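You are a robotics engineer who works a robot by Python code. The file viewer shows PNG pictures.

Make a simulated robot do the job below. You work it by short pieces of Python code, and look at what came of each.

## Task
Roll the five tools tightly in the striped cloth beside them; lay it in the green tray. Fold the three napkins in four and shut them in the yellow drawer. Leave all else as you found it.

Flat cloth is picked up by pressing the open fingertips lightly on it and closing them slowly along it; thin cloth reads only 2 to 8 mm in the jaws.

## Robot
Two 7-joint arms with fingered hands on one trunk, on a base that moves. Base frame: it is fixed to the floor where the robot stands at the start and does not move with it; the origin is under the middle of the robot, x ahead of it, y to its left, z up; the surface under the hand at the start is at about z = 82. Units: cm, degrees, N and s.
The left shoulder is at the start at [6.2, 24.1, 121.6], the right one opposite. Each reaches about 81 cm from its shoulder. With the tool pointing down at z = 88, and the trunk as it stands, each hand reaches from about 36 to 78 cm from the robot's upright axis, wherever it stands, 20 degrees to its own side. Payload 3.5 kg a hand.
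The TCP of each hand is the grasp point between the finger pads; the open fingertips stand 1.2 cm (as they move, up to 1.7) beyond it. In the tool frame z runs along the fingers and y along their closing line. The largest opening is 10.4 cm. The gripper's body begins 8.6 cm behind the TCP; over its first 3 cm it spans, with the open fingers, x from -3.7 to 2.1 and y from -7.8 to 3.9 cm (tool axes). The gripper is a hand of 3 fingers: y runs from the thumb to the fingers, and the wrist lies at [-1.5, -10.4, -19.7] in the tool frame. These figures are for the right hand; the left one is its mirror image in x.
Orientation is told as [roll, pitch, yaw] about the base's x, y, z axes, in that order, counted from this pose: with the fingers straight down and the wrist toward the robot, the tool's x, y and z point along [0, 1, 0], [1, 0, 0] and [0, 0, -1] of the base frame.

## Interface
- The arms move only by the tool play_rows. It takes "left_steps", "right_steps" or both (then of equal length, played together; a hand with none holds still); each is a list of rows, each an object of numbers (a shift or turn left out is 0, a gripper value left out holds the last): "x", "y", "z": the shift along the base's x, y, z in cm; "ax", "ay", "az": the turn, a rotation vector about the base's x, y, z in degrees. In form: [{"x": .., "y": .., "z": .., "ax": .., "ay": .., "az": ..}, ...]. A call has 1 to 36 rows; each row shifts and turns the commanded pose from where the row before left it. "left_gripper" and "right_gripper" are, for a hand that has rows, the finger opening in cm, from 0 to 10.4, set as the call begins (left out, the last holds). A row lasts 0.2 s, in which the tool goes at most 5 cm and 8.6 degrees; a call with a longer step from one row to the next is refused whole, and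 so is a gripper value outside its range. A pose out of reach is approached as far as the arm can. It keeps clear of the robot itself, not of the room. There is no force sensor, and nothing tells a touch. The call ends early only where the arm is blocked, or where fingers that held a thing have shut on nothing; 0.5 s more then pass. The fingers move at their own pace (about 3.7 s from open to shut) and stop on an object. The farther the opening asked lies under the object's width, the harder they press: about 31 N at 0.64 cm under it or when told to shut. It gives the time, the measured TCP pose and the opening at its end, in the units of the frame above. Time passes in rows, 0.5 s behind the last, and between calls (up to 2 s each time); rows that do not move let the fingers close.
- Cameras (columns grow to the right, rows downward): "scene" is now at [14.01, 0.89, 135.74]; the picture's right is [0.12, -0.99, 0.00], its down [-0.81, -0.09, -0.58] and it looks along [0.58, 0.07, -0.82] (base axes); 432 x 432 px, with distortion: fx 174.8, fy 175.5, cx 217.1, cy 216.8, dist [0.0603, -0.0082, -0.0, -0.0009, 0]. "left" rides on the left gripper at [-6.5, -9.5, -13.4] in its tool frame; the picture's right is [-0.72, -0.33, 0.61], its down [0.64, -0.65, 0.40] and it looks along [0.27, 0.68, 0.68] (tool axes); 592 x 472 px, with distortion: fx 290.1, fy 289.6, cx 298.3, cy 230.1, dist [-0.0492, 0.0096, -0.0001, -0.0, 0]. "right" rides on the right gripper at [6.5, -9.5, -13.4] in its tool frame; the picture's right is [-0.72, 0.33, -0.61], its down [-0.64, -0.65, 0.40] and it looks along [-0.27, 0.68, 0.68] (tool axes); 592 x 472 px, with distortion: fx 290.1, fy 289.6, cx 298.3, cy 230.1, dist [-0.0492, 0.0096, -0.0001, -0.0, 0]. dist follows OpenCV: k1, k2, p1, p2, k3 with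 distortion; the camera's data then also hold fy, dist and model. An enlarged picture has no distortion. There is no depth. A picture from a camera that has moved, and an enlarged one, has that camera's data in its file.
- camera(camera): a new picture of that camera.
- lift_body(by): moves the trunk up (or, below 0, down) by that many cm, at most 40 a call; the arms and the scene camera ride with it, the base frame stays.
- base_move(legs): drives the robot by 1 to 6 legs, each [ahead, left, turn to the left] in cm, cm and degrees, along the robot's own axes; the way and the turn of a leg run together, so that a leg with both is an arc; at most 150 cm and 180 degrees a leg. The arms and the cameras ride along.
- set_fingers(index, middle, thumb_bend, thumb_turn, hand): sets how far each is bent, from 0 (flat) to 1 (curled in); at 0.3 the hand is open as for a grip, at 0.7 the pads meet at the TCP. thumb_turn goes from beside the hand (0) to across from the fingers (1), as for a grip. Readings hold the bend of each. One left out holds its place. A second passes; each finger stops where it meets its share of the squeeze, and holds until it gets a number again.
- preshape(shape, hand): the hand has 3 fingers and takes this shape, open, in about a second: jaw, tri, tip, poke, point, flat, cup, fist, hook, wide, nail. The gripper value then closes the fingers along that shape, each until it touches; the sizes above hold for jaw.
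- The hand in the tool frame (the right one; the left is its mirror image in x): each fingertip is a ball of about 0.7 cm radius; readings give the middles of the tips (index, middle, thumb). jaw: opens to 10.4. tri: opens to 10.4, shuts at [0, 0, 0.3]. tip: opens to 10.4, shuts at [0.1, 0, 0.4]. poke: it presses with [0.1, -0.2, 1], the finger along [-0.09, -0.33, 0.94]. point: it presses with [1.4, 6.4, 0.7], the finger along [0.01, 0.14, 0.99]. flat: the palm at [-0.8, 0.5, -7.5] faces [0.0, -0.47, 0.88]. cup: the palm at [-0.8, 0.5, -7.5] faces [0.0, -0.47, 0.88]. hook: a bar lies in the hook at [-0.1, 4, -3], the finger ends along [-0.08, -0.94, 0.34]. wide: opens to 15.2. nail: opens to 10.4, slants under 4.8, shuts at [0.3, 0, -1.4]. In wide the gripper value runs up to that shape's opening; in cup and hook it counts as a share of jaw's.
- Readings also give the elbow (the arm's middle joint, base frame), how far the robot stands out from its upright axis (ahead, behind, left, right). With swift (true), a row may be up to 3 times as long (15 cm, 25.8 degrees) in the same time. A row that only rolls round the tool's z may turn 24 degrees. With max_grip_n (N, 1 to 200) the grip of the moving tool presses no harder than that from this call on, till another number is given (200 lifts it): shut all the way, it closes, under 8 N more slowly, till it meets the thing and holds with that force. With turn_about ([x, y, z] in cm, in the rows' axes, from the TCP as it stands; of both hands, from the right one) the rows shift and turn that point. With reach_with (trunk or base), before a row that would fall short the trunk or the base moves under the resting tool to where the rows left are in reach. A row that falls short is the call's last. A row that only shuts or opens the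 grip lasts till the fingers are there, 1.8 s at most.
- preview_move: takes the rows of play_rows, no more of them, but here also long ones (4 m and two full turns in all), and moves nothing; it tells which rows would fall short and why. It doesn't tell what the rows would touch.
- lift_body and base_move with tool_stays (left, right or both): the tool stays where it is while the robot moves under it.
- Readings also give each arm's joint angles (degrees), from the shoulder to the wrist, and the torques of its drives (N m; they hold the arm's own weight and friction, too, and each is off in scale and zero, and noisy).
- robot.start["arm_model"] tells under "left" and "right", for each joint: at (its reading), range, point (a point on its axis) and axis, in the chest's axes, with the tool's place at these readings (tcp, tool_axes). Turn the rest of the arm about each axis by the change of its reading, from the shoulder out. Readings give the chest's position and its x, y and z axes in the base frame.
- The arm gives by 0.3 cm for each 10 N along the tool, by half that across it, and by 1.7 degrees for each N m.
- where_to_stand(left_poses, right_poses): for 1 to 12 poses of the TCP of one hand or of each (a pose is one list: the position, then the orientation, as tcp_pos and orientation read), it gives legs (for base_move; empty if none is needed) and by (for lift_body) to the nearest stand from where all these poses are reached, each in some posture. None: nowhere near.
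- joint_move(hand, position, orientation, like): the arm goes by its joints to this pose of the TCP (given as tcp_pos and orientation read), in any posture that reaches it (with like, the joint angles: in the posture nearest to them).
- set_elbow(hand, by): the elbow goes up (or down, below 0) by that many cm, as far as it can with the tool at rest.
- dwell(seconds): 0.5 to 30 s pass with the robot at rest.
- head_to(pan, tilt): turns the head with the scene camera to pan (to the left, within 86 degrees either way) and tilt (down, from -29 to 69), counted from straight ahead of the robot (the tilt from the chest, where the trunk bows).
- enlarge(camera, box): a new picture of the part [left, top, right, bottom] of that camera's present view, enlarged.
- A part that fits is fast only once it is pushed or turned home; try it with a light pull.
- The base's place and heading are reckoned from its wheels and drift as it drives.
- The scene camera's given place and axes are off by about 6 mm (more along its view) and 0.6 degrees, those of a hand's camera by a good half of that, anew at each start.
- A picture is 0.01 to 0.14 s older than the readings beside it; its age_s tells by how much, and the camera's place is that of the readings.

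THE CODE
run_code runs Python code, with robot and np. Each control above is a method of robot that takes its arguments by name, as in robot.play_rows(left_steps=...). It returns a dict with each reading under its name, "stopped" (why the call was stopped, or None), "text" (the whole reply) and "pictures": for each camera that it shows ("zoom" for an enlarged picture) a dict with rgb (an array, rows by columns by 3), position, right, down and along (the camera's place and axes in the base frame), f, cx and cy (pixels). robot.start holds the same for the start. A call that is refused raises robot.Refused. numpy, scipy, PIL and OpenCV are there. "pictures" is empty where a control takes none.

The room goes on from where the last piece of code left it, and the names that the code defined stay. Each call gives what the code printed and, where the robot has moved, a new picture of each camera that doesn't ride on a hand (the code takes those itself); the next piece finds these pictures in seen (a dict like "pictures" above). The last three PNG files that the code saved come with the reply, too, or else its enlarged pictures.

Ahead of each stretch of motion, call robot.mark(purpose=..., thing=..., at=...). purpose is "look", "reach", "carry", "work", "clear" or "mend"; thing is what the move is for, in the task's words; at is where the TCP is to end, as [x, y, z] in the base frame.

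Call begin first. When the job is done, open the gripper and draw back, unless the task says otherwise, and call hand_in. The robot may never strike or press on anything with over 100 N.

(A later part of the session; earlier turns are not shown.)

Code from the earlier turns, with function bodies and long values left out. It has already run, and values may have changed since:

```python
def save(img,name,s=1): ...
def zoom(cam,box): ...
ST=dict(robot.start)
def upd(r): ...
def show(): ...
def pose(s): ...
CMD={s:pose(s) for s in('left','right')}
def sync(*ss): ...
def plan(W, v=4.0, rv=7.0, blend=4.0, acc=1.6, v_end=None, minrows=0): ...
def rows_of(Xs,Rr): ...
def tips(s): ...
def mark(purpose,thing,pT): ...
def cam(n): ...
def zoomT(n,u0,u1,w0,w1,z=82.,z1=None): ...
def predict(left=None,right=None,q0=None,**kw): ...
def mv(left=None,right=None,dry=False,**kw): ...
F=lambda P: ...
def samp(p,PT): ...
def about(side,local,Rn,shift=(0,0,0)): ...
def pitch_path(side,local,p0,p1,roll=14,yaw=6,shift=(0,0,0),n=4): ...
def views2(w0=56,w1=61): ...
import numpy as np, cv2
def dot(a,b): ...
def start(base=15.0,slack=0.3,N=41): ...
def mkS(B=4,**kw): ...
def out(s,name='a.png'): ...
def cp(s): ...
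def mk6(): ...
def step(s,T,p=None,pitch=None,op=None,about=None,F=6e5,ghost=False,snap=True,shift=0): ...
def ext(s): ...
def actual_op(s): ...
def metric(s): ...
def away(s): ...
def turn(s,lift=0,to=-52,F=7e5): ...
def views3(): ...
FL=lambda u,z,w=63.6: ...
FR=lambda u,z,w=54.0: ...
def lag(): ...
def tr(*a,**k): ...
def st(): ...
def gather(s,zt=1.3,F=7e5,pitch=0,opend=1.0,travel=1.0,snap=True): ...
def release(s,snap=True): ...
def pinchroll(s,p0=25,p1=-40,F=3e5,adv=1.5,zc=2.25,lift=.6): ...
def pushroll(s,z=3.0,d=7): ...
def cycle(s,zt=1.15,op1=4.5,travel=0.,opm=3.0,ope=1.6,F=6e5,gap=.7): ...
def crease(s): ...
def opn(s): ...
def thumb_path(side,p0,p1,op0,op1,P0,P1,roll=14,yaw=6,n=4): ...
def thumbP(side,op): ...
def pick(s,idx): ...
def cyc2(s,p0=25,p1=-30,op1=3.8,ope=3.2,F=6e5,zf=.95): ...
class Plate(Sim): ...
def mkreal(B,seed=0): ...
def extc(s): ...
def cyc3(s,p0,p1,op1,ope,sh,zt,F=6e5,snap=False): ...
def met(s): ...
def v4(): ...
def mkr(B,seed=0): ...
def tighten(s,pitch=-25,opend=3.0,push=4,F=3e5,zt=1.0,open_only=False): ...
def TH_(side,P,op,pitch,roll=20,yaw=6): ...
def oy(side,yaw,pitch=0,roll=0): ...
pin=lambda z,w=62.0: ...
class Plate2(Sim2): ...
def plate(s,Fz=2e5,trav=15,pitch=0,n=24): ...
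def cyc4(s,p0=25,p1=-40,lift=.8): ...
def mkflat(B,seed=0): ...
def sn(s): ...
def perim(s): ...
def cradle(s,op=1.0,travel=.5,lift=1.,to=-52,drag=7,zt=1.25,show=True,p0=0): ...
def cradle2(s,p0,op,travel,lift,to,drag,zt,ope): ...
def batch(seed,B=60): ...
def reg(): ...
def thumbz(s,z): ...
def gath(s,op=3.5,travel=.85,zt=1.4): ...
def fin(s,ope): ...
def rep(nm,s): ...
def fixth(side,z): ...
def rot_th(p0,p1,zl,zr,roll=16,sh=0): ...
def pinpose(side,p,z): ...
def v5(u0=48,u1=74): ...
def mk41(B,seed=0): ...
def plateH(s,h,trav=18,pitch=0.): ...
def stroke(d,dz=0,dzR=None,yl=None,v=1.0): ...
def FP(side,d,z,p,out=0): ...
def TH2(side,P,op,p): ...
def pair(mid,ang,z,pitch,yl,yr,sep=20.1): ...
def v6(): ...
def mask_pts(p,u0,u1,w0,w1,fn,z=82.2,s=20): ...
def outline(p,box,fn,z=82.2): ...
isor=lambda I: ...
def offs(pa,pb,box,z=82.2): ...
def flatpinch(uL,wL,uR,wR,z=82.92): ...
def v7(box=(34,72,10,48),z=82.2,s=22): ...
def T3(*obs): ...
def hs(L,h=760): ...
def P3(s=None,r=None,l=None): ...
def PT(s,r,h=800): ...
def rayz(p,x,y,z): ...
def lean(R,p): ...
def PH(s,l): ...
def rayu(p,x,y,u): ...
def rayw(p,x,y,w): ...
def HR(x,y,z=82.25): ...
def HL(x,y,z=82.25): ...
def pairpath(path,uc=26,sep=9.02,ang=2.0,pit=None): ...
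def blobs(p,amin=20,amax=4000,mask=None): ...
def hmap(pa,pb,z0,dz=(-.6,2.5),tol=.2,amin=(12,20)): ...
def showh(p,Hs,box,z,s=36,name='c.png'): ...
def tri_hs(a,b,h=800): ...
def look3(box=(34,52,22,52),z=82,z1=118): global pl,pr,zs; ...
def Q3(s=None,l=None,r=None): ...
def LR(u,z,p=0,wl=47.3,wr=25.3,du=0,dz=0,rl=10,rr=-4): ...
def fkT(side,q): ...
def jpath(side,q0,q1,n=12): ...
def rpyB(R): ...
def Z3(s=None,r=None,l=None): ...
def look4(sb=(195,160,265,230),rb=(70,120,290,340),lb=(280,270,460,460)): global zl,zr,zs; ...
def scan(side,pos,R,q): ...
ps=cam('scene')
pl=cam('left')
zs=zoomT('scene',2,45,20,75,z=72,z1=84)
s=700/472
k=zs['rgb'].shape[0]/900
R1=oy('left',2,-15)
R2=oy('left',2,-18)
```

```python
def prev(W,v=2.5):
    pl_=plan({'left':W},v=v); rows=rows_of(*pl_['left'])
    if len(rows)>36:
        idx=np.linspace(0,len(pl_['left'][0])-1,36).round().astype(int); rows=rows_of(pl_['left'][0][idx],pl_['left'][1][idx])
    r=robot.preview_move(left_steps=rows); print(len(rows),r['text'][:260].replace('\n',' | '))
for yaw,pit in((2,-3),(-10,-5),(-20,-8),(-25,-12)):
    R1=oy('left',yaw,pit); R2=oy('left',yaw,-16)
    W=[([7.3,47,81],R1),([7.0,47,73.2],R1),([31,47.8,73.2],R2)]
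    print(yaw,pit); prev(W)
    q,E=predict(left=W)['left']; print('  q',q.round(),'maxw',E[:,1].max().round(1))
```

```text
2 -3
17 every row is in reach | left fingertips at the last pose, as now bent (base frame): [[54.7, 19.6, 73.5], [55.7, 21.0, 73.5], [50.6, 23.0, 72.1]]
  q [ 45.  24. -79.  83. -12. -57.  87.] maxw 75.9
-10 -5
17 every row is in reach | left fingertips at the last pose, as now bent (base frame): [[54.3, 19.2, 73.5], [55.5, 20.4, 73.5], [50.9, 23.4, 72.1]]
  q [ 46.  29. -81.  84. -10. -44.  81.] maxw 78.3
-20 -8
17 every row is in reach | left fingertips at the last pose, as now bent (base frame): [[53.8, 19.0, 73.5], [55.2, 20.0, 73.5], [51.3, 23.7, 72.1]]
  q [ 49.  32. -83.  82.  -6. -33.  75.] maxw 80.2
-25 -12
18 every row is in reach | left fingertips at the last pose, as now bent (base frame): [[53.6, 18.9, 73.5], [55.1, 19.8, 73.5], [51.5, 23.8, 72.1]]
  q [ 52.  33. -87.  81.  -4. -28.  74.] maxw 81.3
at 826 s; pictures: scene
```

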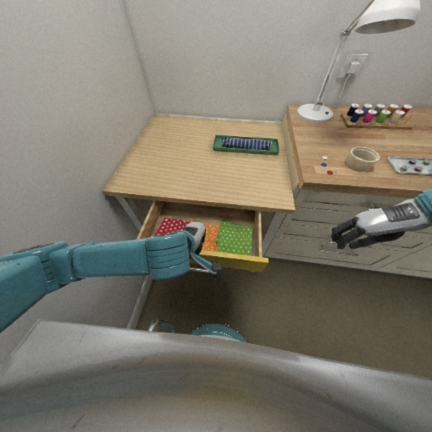

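```python
R1=oy('left',-2,-3)
W=[([7.6,46.8,82],R1),([6.9,47.2,73.0],R1)]
prev(W,v=1.8)
mark('reach','handle of the yellow drawer',[6.9,47.2,73.0])
mv(left=W,lg=0.0,grip=10,v=1.8)
print(tips('left').round(1),lag())
pl=cam('left'); zs=zoomT('scene',2,45,20,75,z=72,z1=84)
save(hs([zs,pl],760),'a.png')
```

```text
11 every row is in reach | left fingertips at the last pose, as now bent (base frame): [[34.5, 32.7, 72.7], [35.5, 34.1, 72.7], [30.4, 36.5, 72.5]]
t 828.4 stop None | base [-22.9  35.3] 1.6 out [44.0, 24.0, 46.0, 60.0] chest [-18.6  35.7 121.9]
  left [ 6.91 47.2  72.98] [-0.2 -2.8 -1.9] w 0.0 [0.7, 0.71, 0.7, 1.0] elb [-8. 76. 98.] q [ 28.  38. -88. 120. -18. -80.  88.]
  right [15.09  8.14 97.03] [-0.4 -4.5 92.3] w 1.39 [0.64, 0.64, 0.64, 1.0] elb [ -8. -17. 114.] q [ 38.  73. -33. 113. -67.  74. 117.]
[[ 7.2 46.6 72.6]
 [ 7.1 48.3 72.6]
 [ 6.5 47.2 72.6]] [-0.02, -0.03]
at 828 s; pictures: scene, a.png
```

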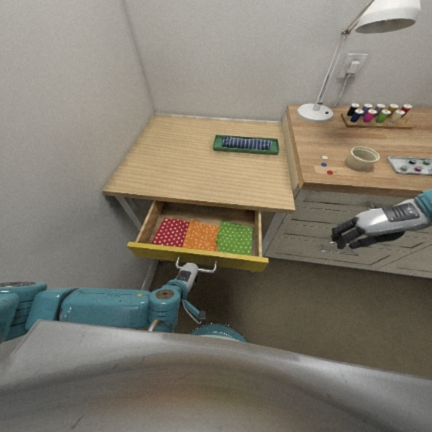

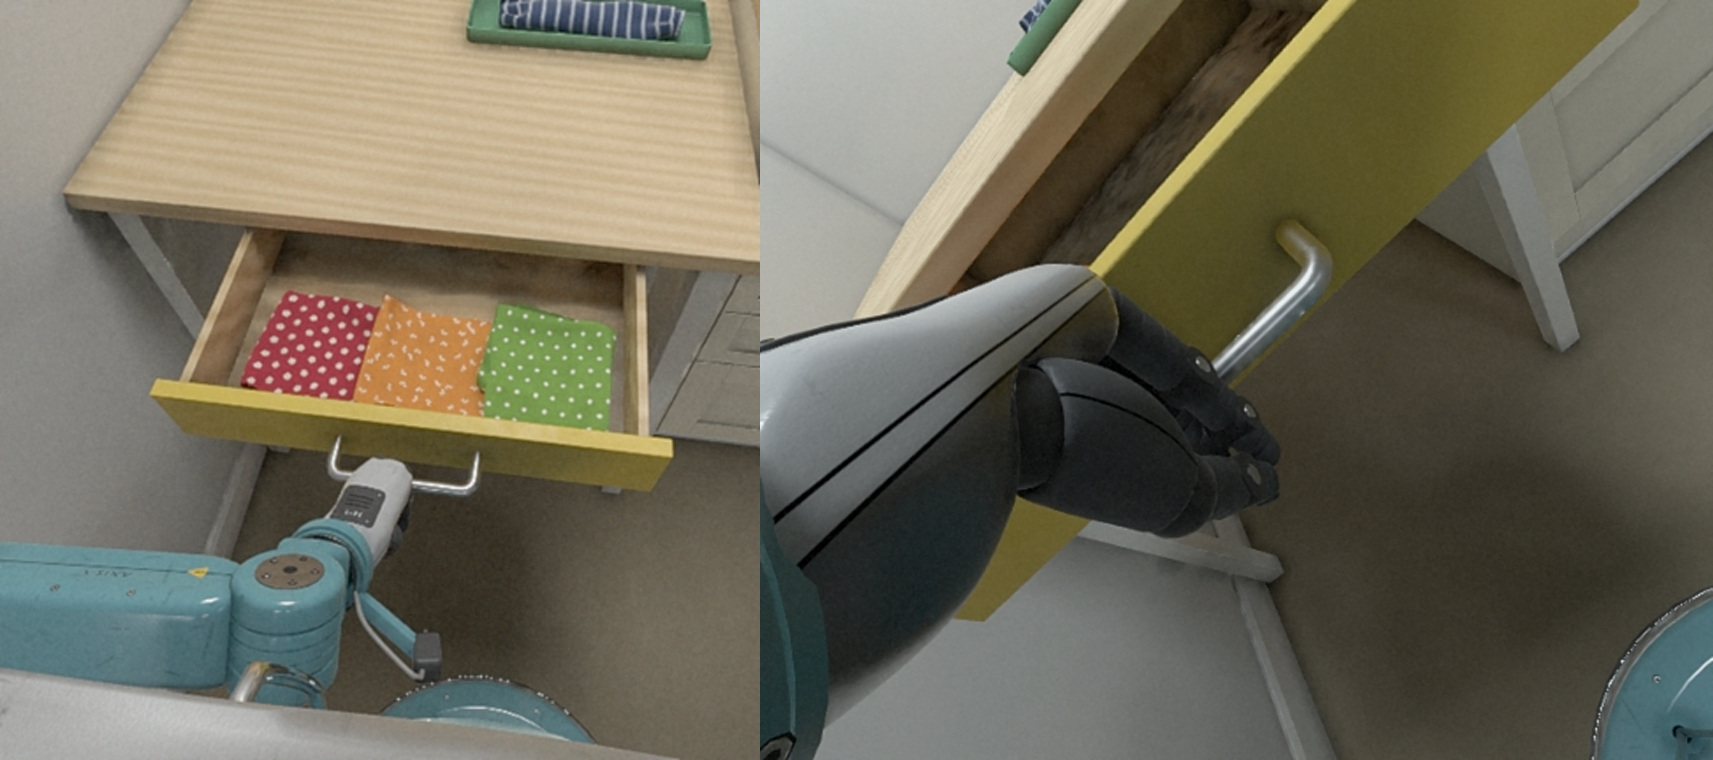

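```python
R2=oy('left',0,-14)
W=[([28.6,47.9,73.0],R2)]
prev(W,v=1.3)
mark('work','yellow drawer',[30.8,48.0,73.0])
mv(left=W,v=1.3)
def dlag(): return (pose('left')[0]-CMD['left'][0]).round(2)
print(tips('left').round(1),dlag(), np.round(ST.get('left_torques',ST.get('left_joint torques',[0])),1))
print([k for k in ST.keys()])
pl=cam('left'); zs=zoomT('scene',22,50,20,75,z=72,z1=84)
save(hs([zs,pl],760),'a.png')
```

```text
18 every row is in reach | left fingertips at the last pose, as now bent (base frame): [[51.1, 22.2, 72.7], [51.8, 23.8, 72.6], [50.6, 23.3, 72.5]]
t 832.4 stop None | base [-22.9  35.3] 1.6 out [55.0, 24.0, 42.0, 60.0] chest [-18.7  35.6 121.8]
  left [28.23 47.68 72.96] [ -0.1 -14.1   0. ] w 0.0 [0.71, 0.74, 0.69, 1.0] elb [-0. 72. 99.] q [ 43.  27. -80.  88. -11. -58.  86.]
  right [15.02  8.12 97.06] [-0.5 -4.5 92.4] w 1.39 [0.64, 0.64, 0.64, 1.0] elb [ -8. -17. 114.] q [ 38.  73. -33. 113. -67.  74. 117.]
[[28.6 47.1 72.7]
 [27.8 48.8 72.9]
 [27.5 47.5 72.6]] [-0.37 -0.22 -0.04] [11.6  2.7  6.6  1.9 -1.7 -0.5  0.1]
['stopped', 'text', 'clock', 'left_tcp_pos', 'left_orientation', 'left_gripper_width', 'left_shape', 'left_bend', 'left_fingertips', 'left_joint angles', 'left_joint torques', 'left_elbow', 'right_tcp_pos', 'right_orientation', 'right_gripper_width', 'right_shape', 'right_bend', 'right_fingertips', 'right_joint angles', 'right_joint torques', 'right_elbow', 'trunk travel left (down, up)', 'robot x, y, heading', 'stands out', 'chest position', 'chest axes', 'head pan, tilt', 'pictures', 'arm_model', "left joints allow a turn about the tool's z of", "right joints allow a turn about the tool's z of", 'stopped in row 9 (left hand)', 'taken', 'right hand out of reach, approached as far as the arm can']
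at 832 s; pictures: scene, a.png
```

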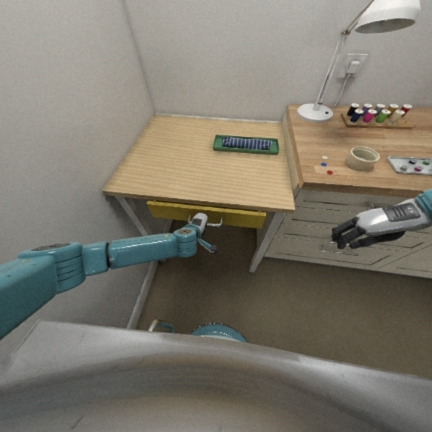

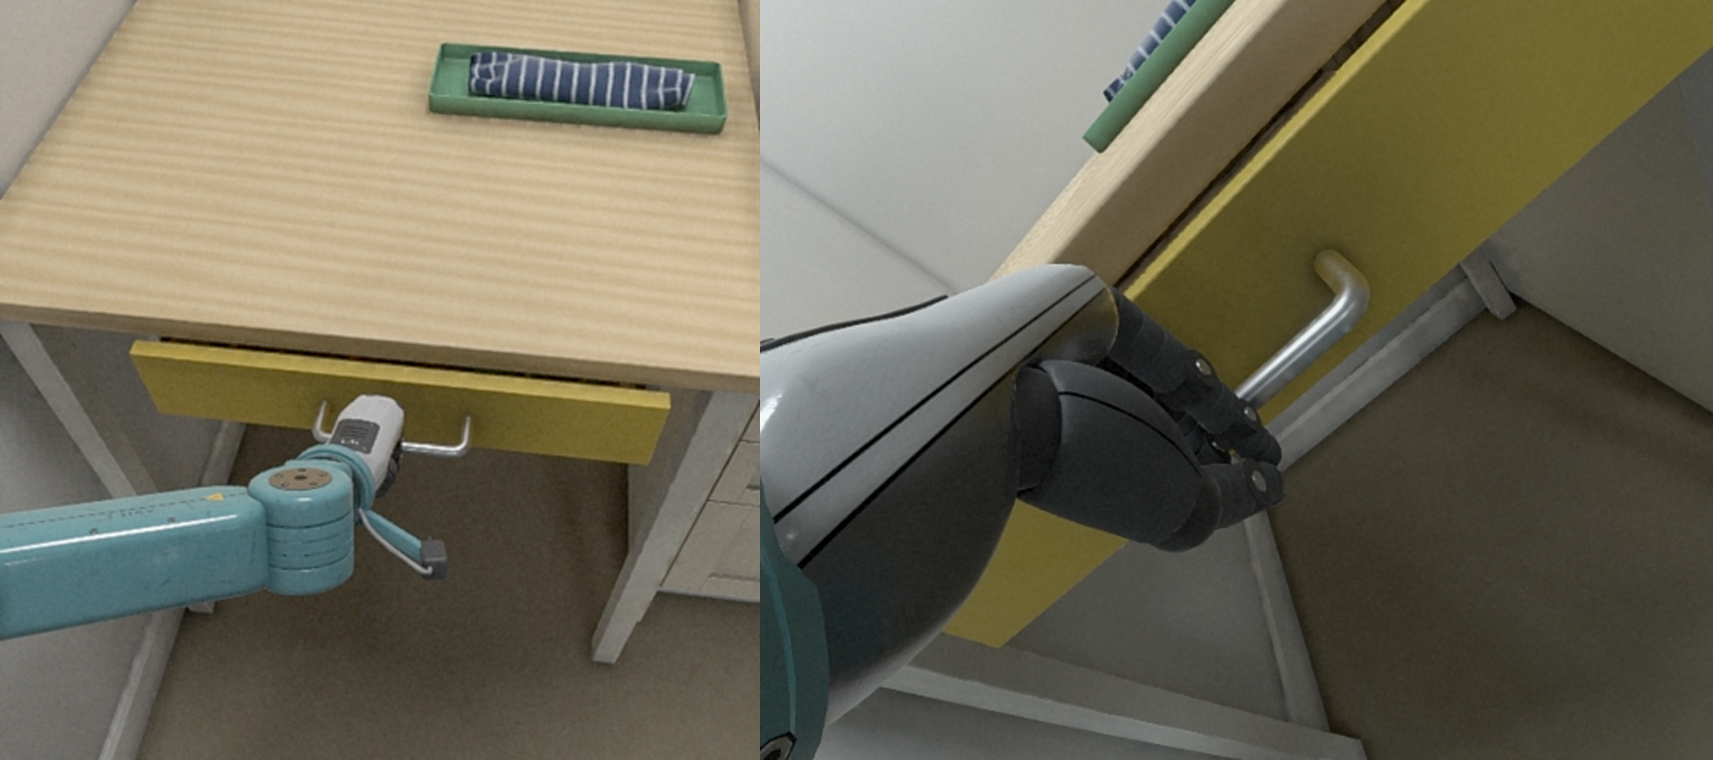

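```python
s=760/472; k=zs['rgb'].shape[0]/760
for nm,(x,y) in dict(bendR=(1358,298),postR=(1328,262),barmid=(1280,365)).items():
    print(nm,rayz(pl,(x-760)/s,y/s,74.2))
for nm,(x,y,z) in dict(bar=(430,449,74.2),topR=(669,408,79),topL=(130,355,79),edgeL=(0,303,82.05),edgeR=(759,376,82.05)).items():
    print(nm,rayz(zs,x*k,y*k,z))
print(T3((pl,(1328-760)/s,262/s),(zs,468*k,419*k)))
print(ST['text'])
```

```text
bendR [30.  40.9 74.2]
postR [33.5 40.8 74.2]
barmid [30.  44.6 74.2]
bar [30.1 44.1 74.2]
topR [34.2 23.5 79. ]
topL [33.2 72.5 79. ]
edgeL [35.2 84.6 82. ]
edgeR [36.4 16.5 82. ]
(array([34.1, 41. , 73.9]), array([0.14, 0.14]))
clock: 832.4
left_tcp_pos: [50.39, 23.04, 72.96]
left_orientation: [-0.1, -14.1, -34.8]
left_gripper_width: 0.0
left_shape: jaw
left_bend: [0.71, 0.74, 0.69, 1.0]
left_fingertips: [[-0.61, 0.34, 0.37], [1.14, -0.48, -0.02], [-0.13, -0.76, 0.17]]
left_joint angles: [43.1, 27.3, -79.9, 88.5, -11.3, -58.5, 85.8]
left_joint torques: [11.58, 2.66, 6.58, 1.86, -1.66, -0.5, 0.09]
left_elbow: [40.4, 59.0, 99.3]
right_tcp_pos: [16.97, -1.9, 97.06]
right_orientation: [-0.5, -4.5, 57.6]
right_gripper_width: 1.39
right_shape: jaw
right_bend: [0.64, 0.64, 0.64, 1.0]
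right_fingertips: [[0.6, 1.42, 0.44], [-1.14, 1.43, 0.4], [0.06, -1.49, 0.27]]
right_joint angles: [38.2, 73.4, -33.3, 113.2, -67.2, 73.8, 116.8]
right_joint torques: [5.91, 6.11, 5.43, 0.28, 0.35, 0.11, 0.2]
right_elbow: [-15.9, -9.1, 114.2]
left joints allow a turn about the tool's z of: [150.0, -130.0]
trunk travel left (down, up): [-31.3, 44.1]
robot x, y, heading: [1.33, 42.07, -33.2]
stands out: [55.0, 24.0, 42.0, 60.0]
chest position: [5.01, 39.93, 121.85]
chest axes: [[0.8305, -0.5447, -0.1167], [0.5485, 0.8362, 0.0002], [0.0974, -0.0642, 0.9932]]
head pan, tilt: [6.7, 54.6]
at 832 s; pictures: none, as the robot has not moved
```

```python
mark('work','yellow drawer',[31.6,48.0,73.0])
mv(left=[([31.6,48.0,73.0],R2)],v=0.6)
print(tips('left').round(1),dlag(),ST['left_joint torques'],ST['left_bend'])
pl=cam('left'); zs=zoomT('scene',22,50,20,75,z=72,z1=84)
save(hs([zs,pl],760),'a.png')
```

```text
t 833.9 stop None | base [-22.9  35.3] 1.6 out [58.0, 24.0, 41.0, 60.0] chest [-18.7  35.6 121.8]
  left [31.18 47.78 73.  ] [ -0.1 -14.2  -0. ] w 0.0 [0.7, 0.74, 0.69, 1.0] elb [  1.  70. 100.] q [ 46.  25. -79.  82.  -9. -54.  84.]
  right [15.02  8.12 97.05] [-0.5 -4.5 92.4] w 1.39 [0.64, 0.64, 0.64, 1.0] elb [ -8. -17. 114.] q [ 38.  73. -33. 113. -67.  74. 117.]
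[[31.6 47.2 72.7]
 [30.7 48.9 72.8]
 [30.5 47.6 72.6]] [-0.42 -0.22  0.  ] [13.44, 2.11, 6.32, 0.85, -1.58, -0.42, 0.03] [0.7, 0.74, 0.69, 1.0]
at 834 s; pictures: scene, a.png
```

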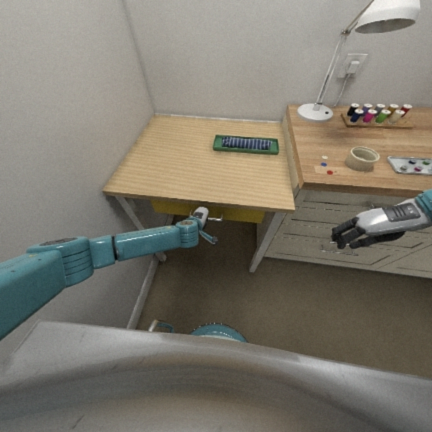

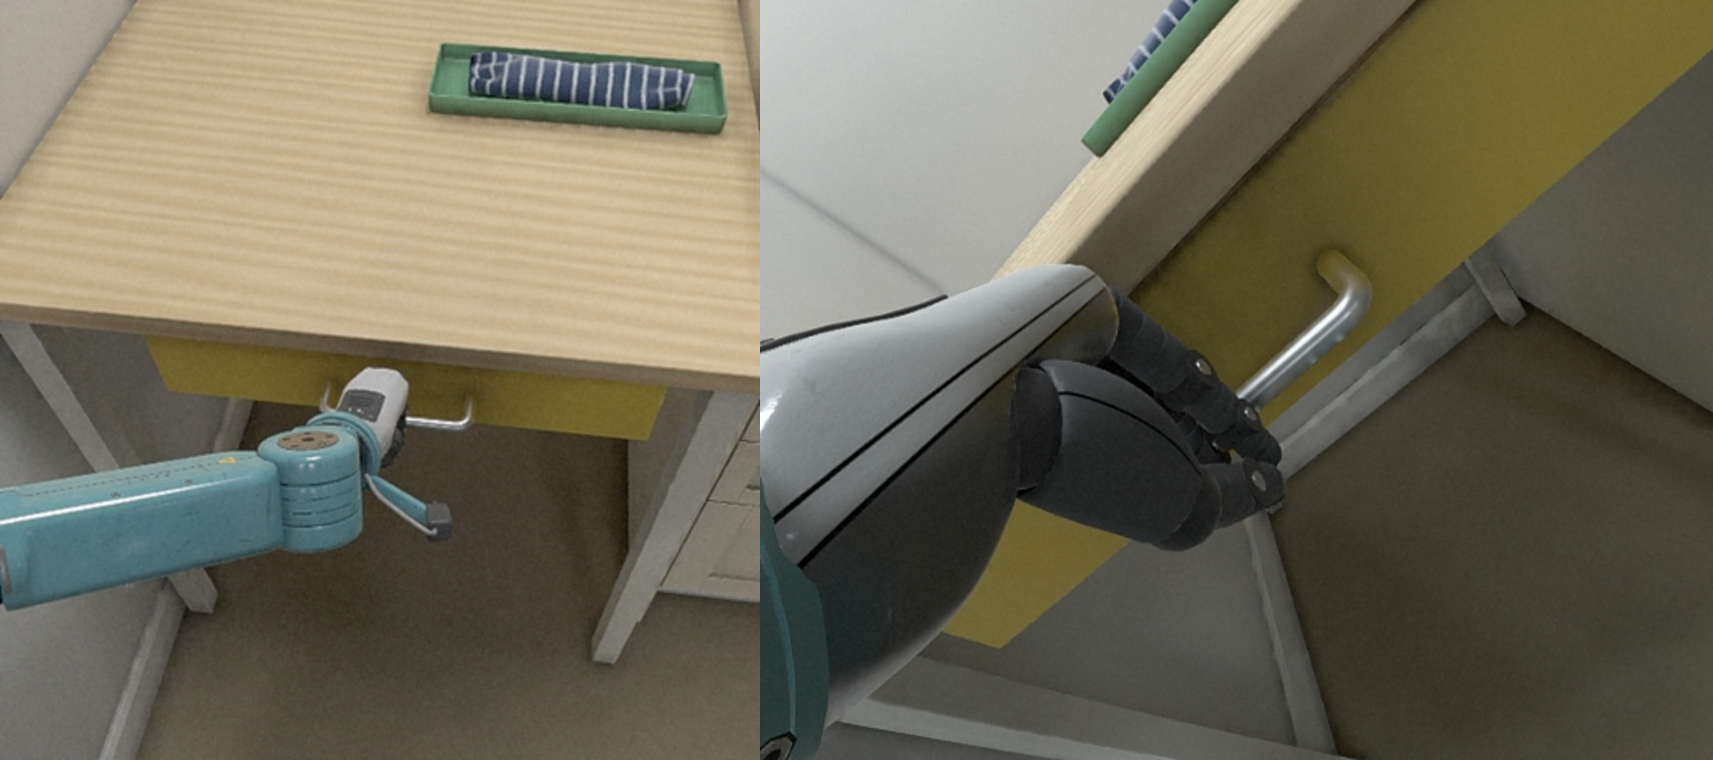

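```python
R3=oy('left',0,-17)
pl0,zs0=pl,zs
mark('work','yellow drawer',[32.4,48.0,73.0])
mv(left=[([32.4,48.03,73.0],R3)],v=0.35)
print(tips('left').round(1),dlag(),ST['left_joint torques'],ST['left_bend'])
pl=cam('left'); zs=zoomT('scene',22,50,20,75,z=72,z1=84)
save(hs([zs,pl],760),'a.png')
```

```text
t 834.9 stop None | base [-23.   35.5] 1.6 out [58.0, 24.0, 41.0, 60.0] chest [-18.8  35.7 121.9]
  left [31.58 47.76 72.96] [ -0.1 -17.1  -0.2] w 0.0 [0.71, 0.75, 0.69, 1.0] elb [ 0. 70. 99.] q [ 44.  24. -78.  81. -14. -53.  86.]
  right [14.94  8.13 97.08] [-0.5 -4.5 92.4] w 1.39 [0.64, 0.64, 0.64, 1.0] elb [ -8. -17. 114.] q [ 38.  73. -33. 113. -67.  74. 117.]
[[31.9 47.2 72.7]
 [30.7 48.7 72.9]
 [30.9 47.6 72.5]] [-0.82 -0.27 -0.04] [16.86, 1.45, 9.16, -0.07, -2.59, -0.24, 0.18] [0.71, 0.75, 0.69, 1.0]
at 835 s; pictures: scene, a.png
```

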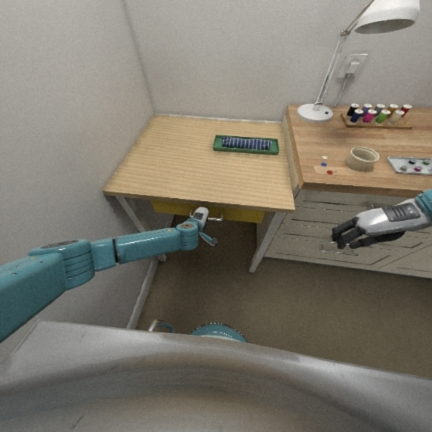

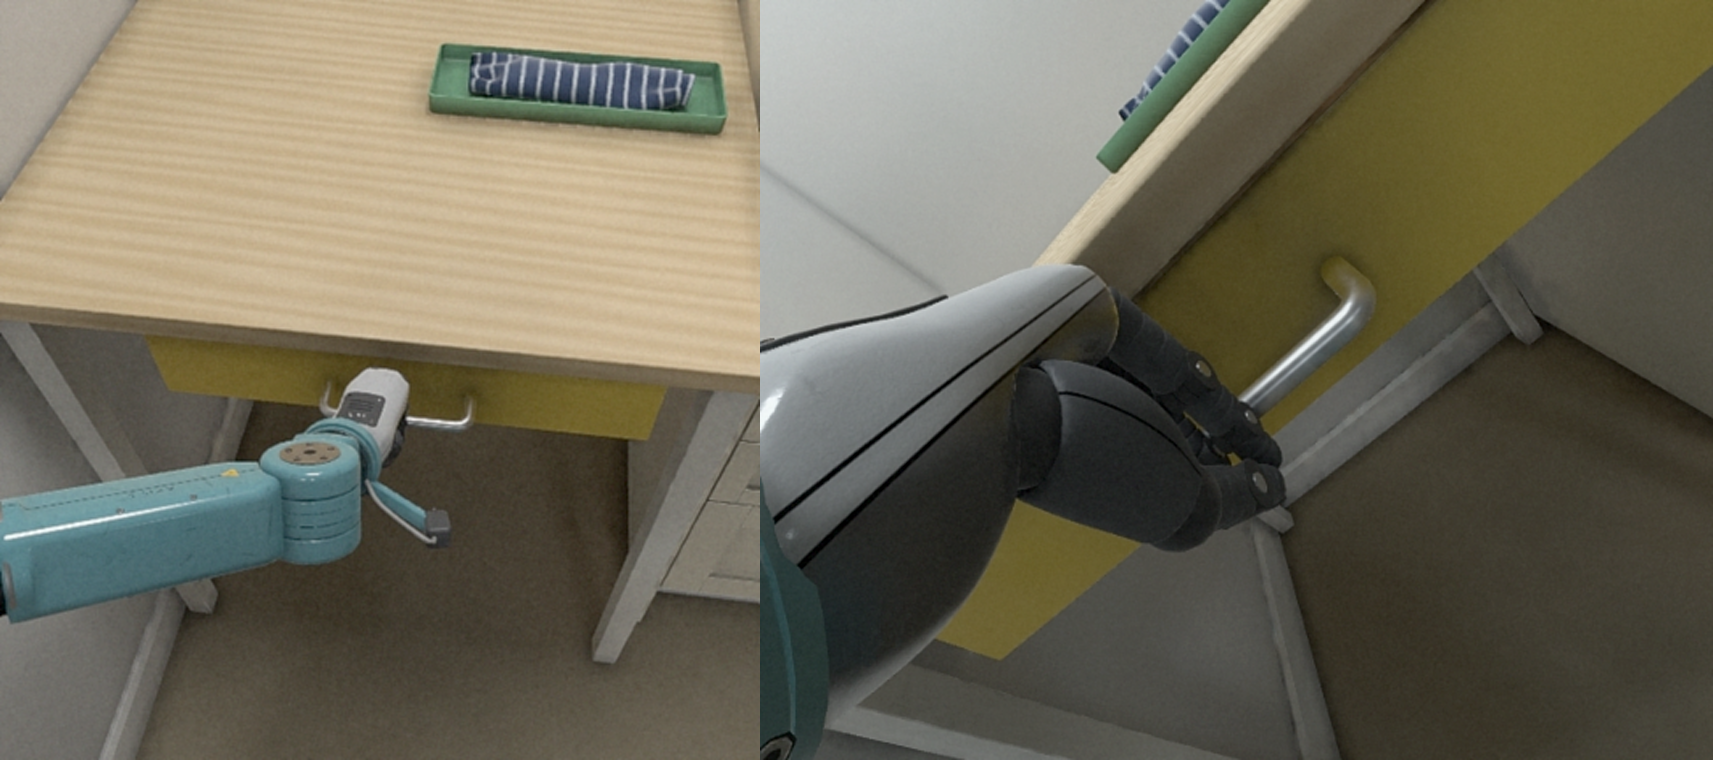

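```python
sync('right')
Re=oy('left',0,-6)
W=[([24,47.8,75.5],R2),([17,50,89],Re)]
prev(W,v=2.5)
q,E=predict(left=W)['left']; print(q.round(),E[:,1].max())
pl_=plan({'left':W},v=2.5); rows=rows_of(*pl_['left'])+[{'x':0.}]*2
mark('clear','yellow drawer',[17,50,89])
r=upd(robot.play_rows(left_steps=rows,right_steps=[{'x':0.}]*len(rows),left_gripper=8.0,right_gripper=8.0))
sync(); show()
pl=cam('left'); ps=cam('scene'); zs=zoomT('scene',22,50,20,75,z=72,z1=84)
save(hs([zs,pl],760),'a.png')
zt=zoom('scene',[205,110,285,190]); zc=zoom('scene',[270,50,432,212])
save(hs([zt,zc],800),'b.png')
p0=robot.start['pictures']['scene']
save(hs([p0,ps],800),'c.png')
```

```text
11 every row is in reach | left fingertips at the last pose, as now bent (base frame): [[42.4, 30.7, 88.7], [42.4, 32.7, 89.0], [41.9, 31.7, 88.5]]
[ 47.  42. -72. 135.  10. -93.  76.] 78.53519691528705
t 837.6 stop None | base [-23.   35.5] 1.6 out [47.0, 24.0, 49.0, 60.0] chest [-18.6  35.7 122. ]
  left [17.01 50.03 88.98] [ 0.1 -6.3 -0.2] w 7.9 [0.39, 0.39, 0.41, 0.98] elb [ -1.  79. 104.] q [ 47.  43. -73. 136.   9. -92.  77.]
  right [15.1   8.15 97.01] [-0.4 -4.5 92.4] w 8.14 [0.4, 0.4, 0.38, 0.99] elb [ -8. -17. 114.] q [ 38.  73. -33. 113. -67.  74. 117.]
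at 838 s; pictures: scene, a.png, b.png, c.png
```

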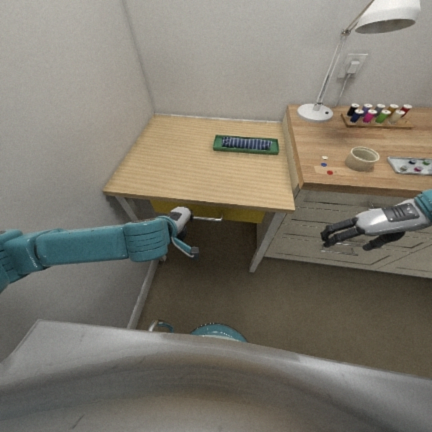

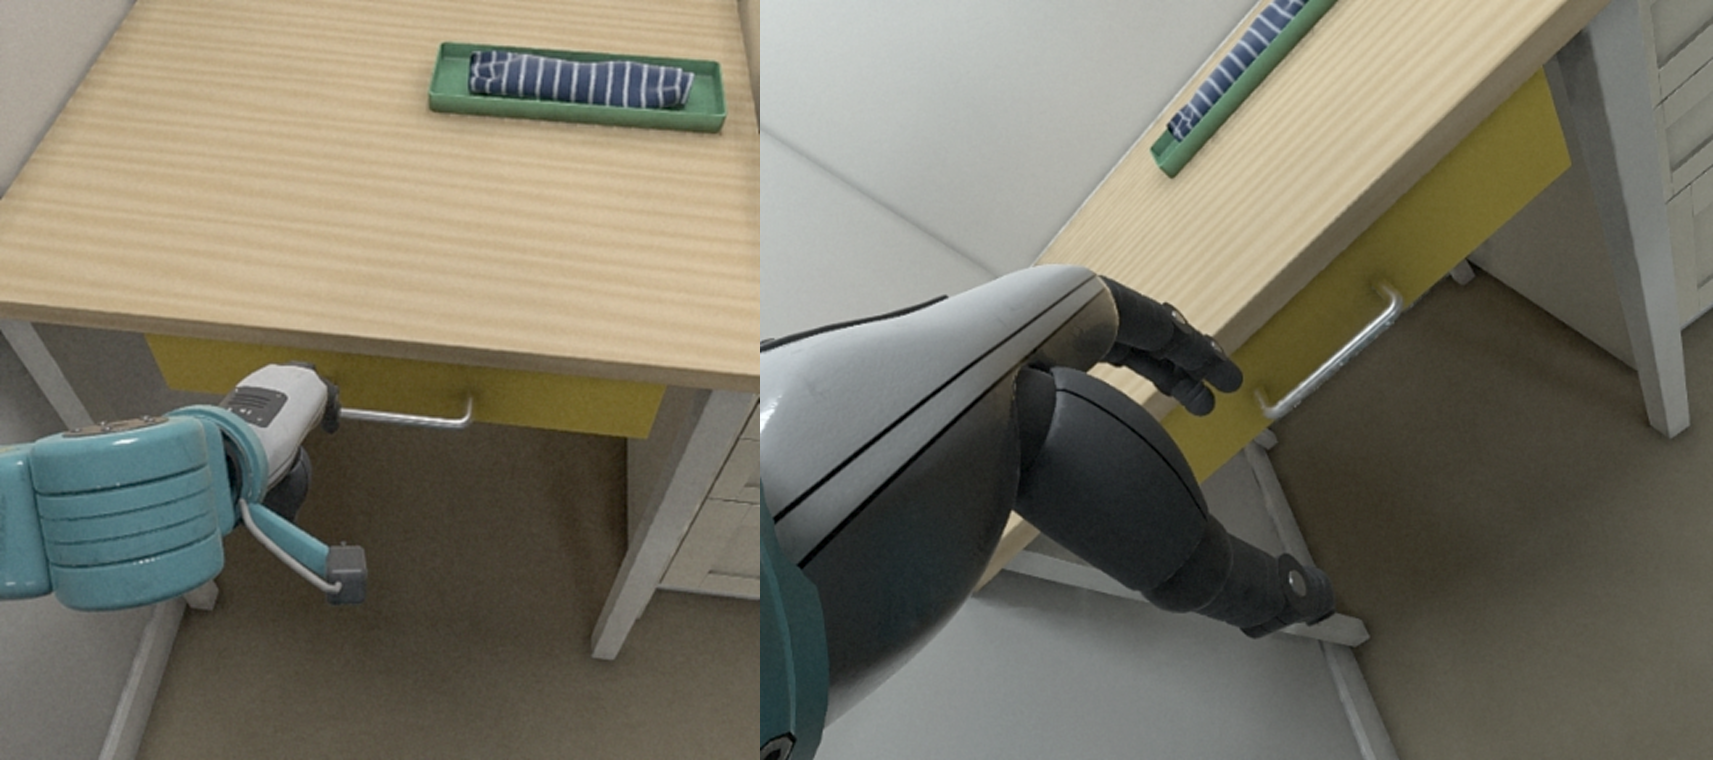

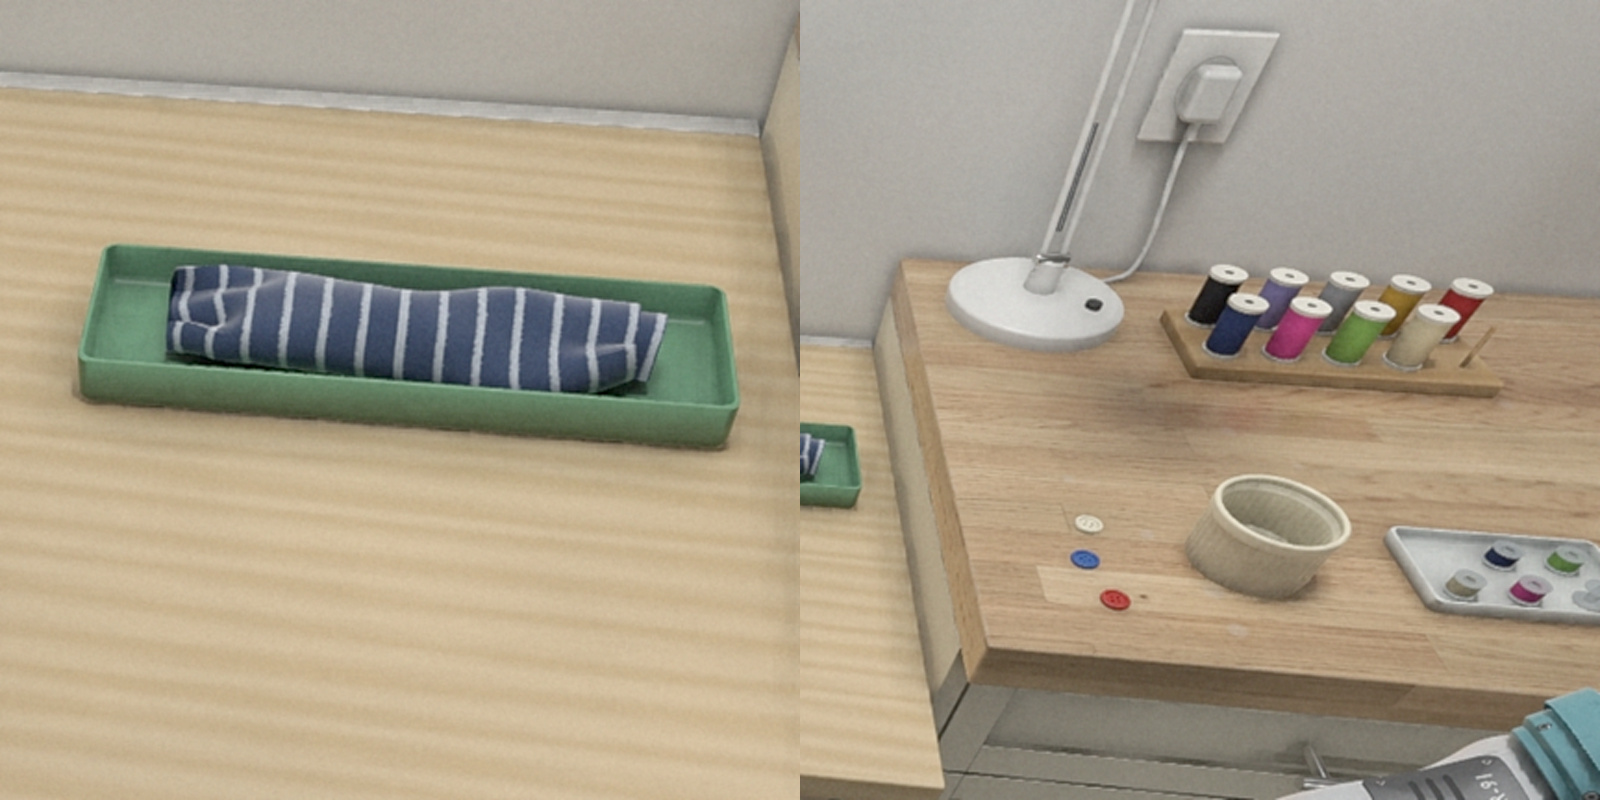

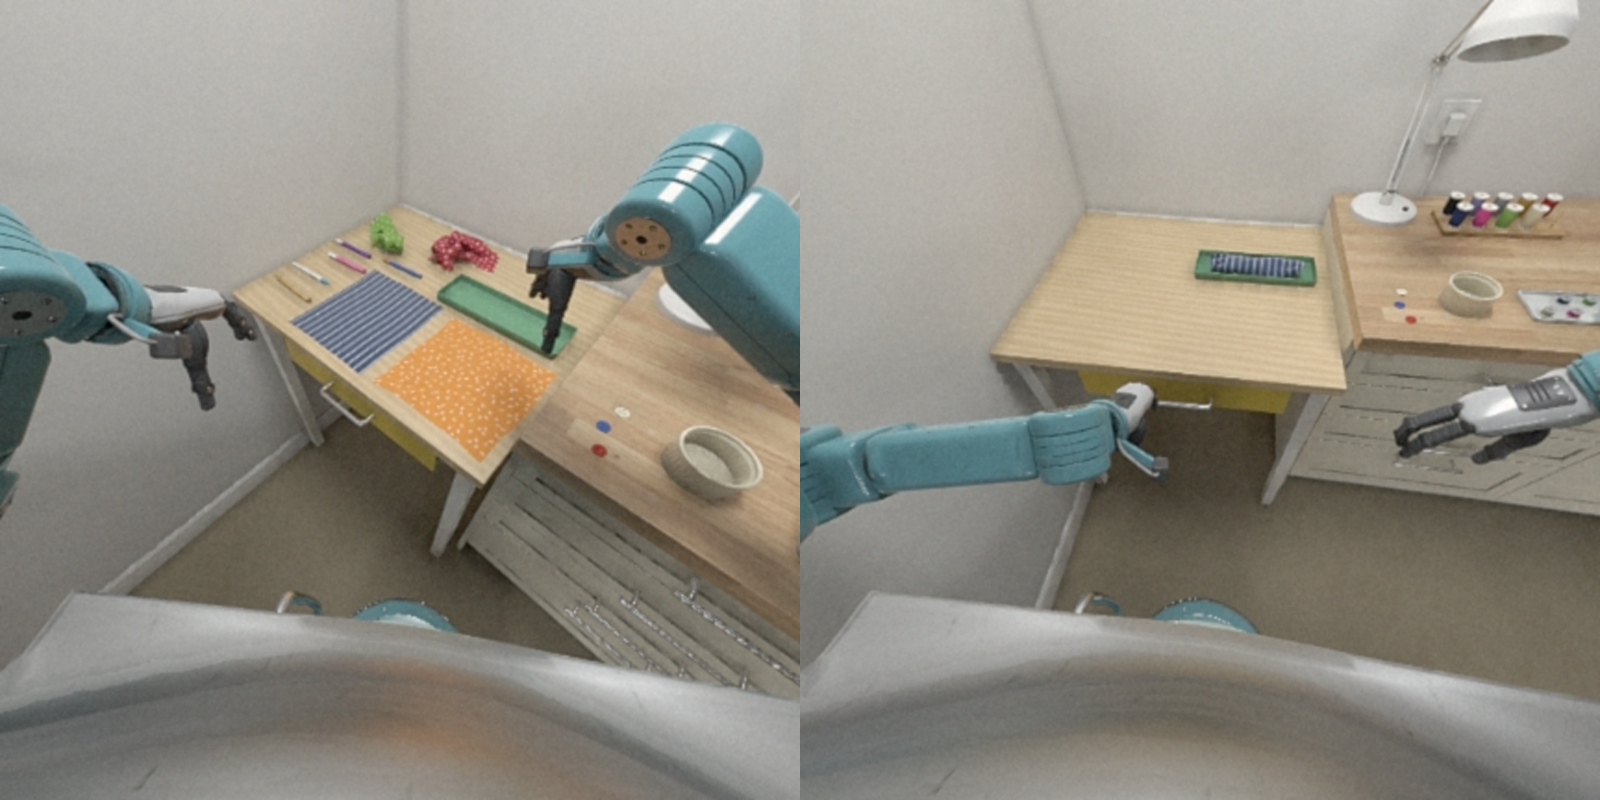

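Request:
hand_in()

```text
Handed in.
```

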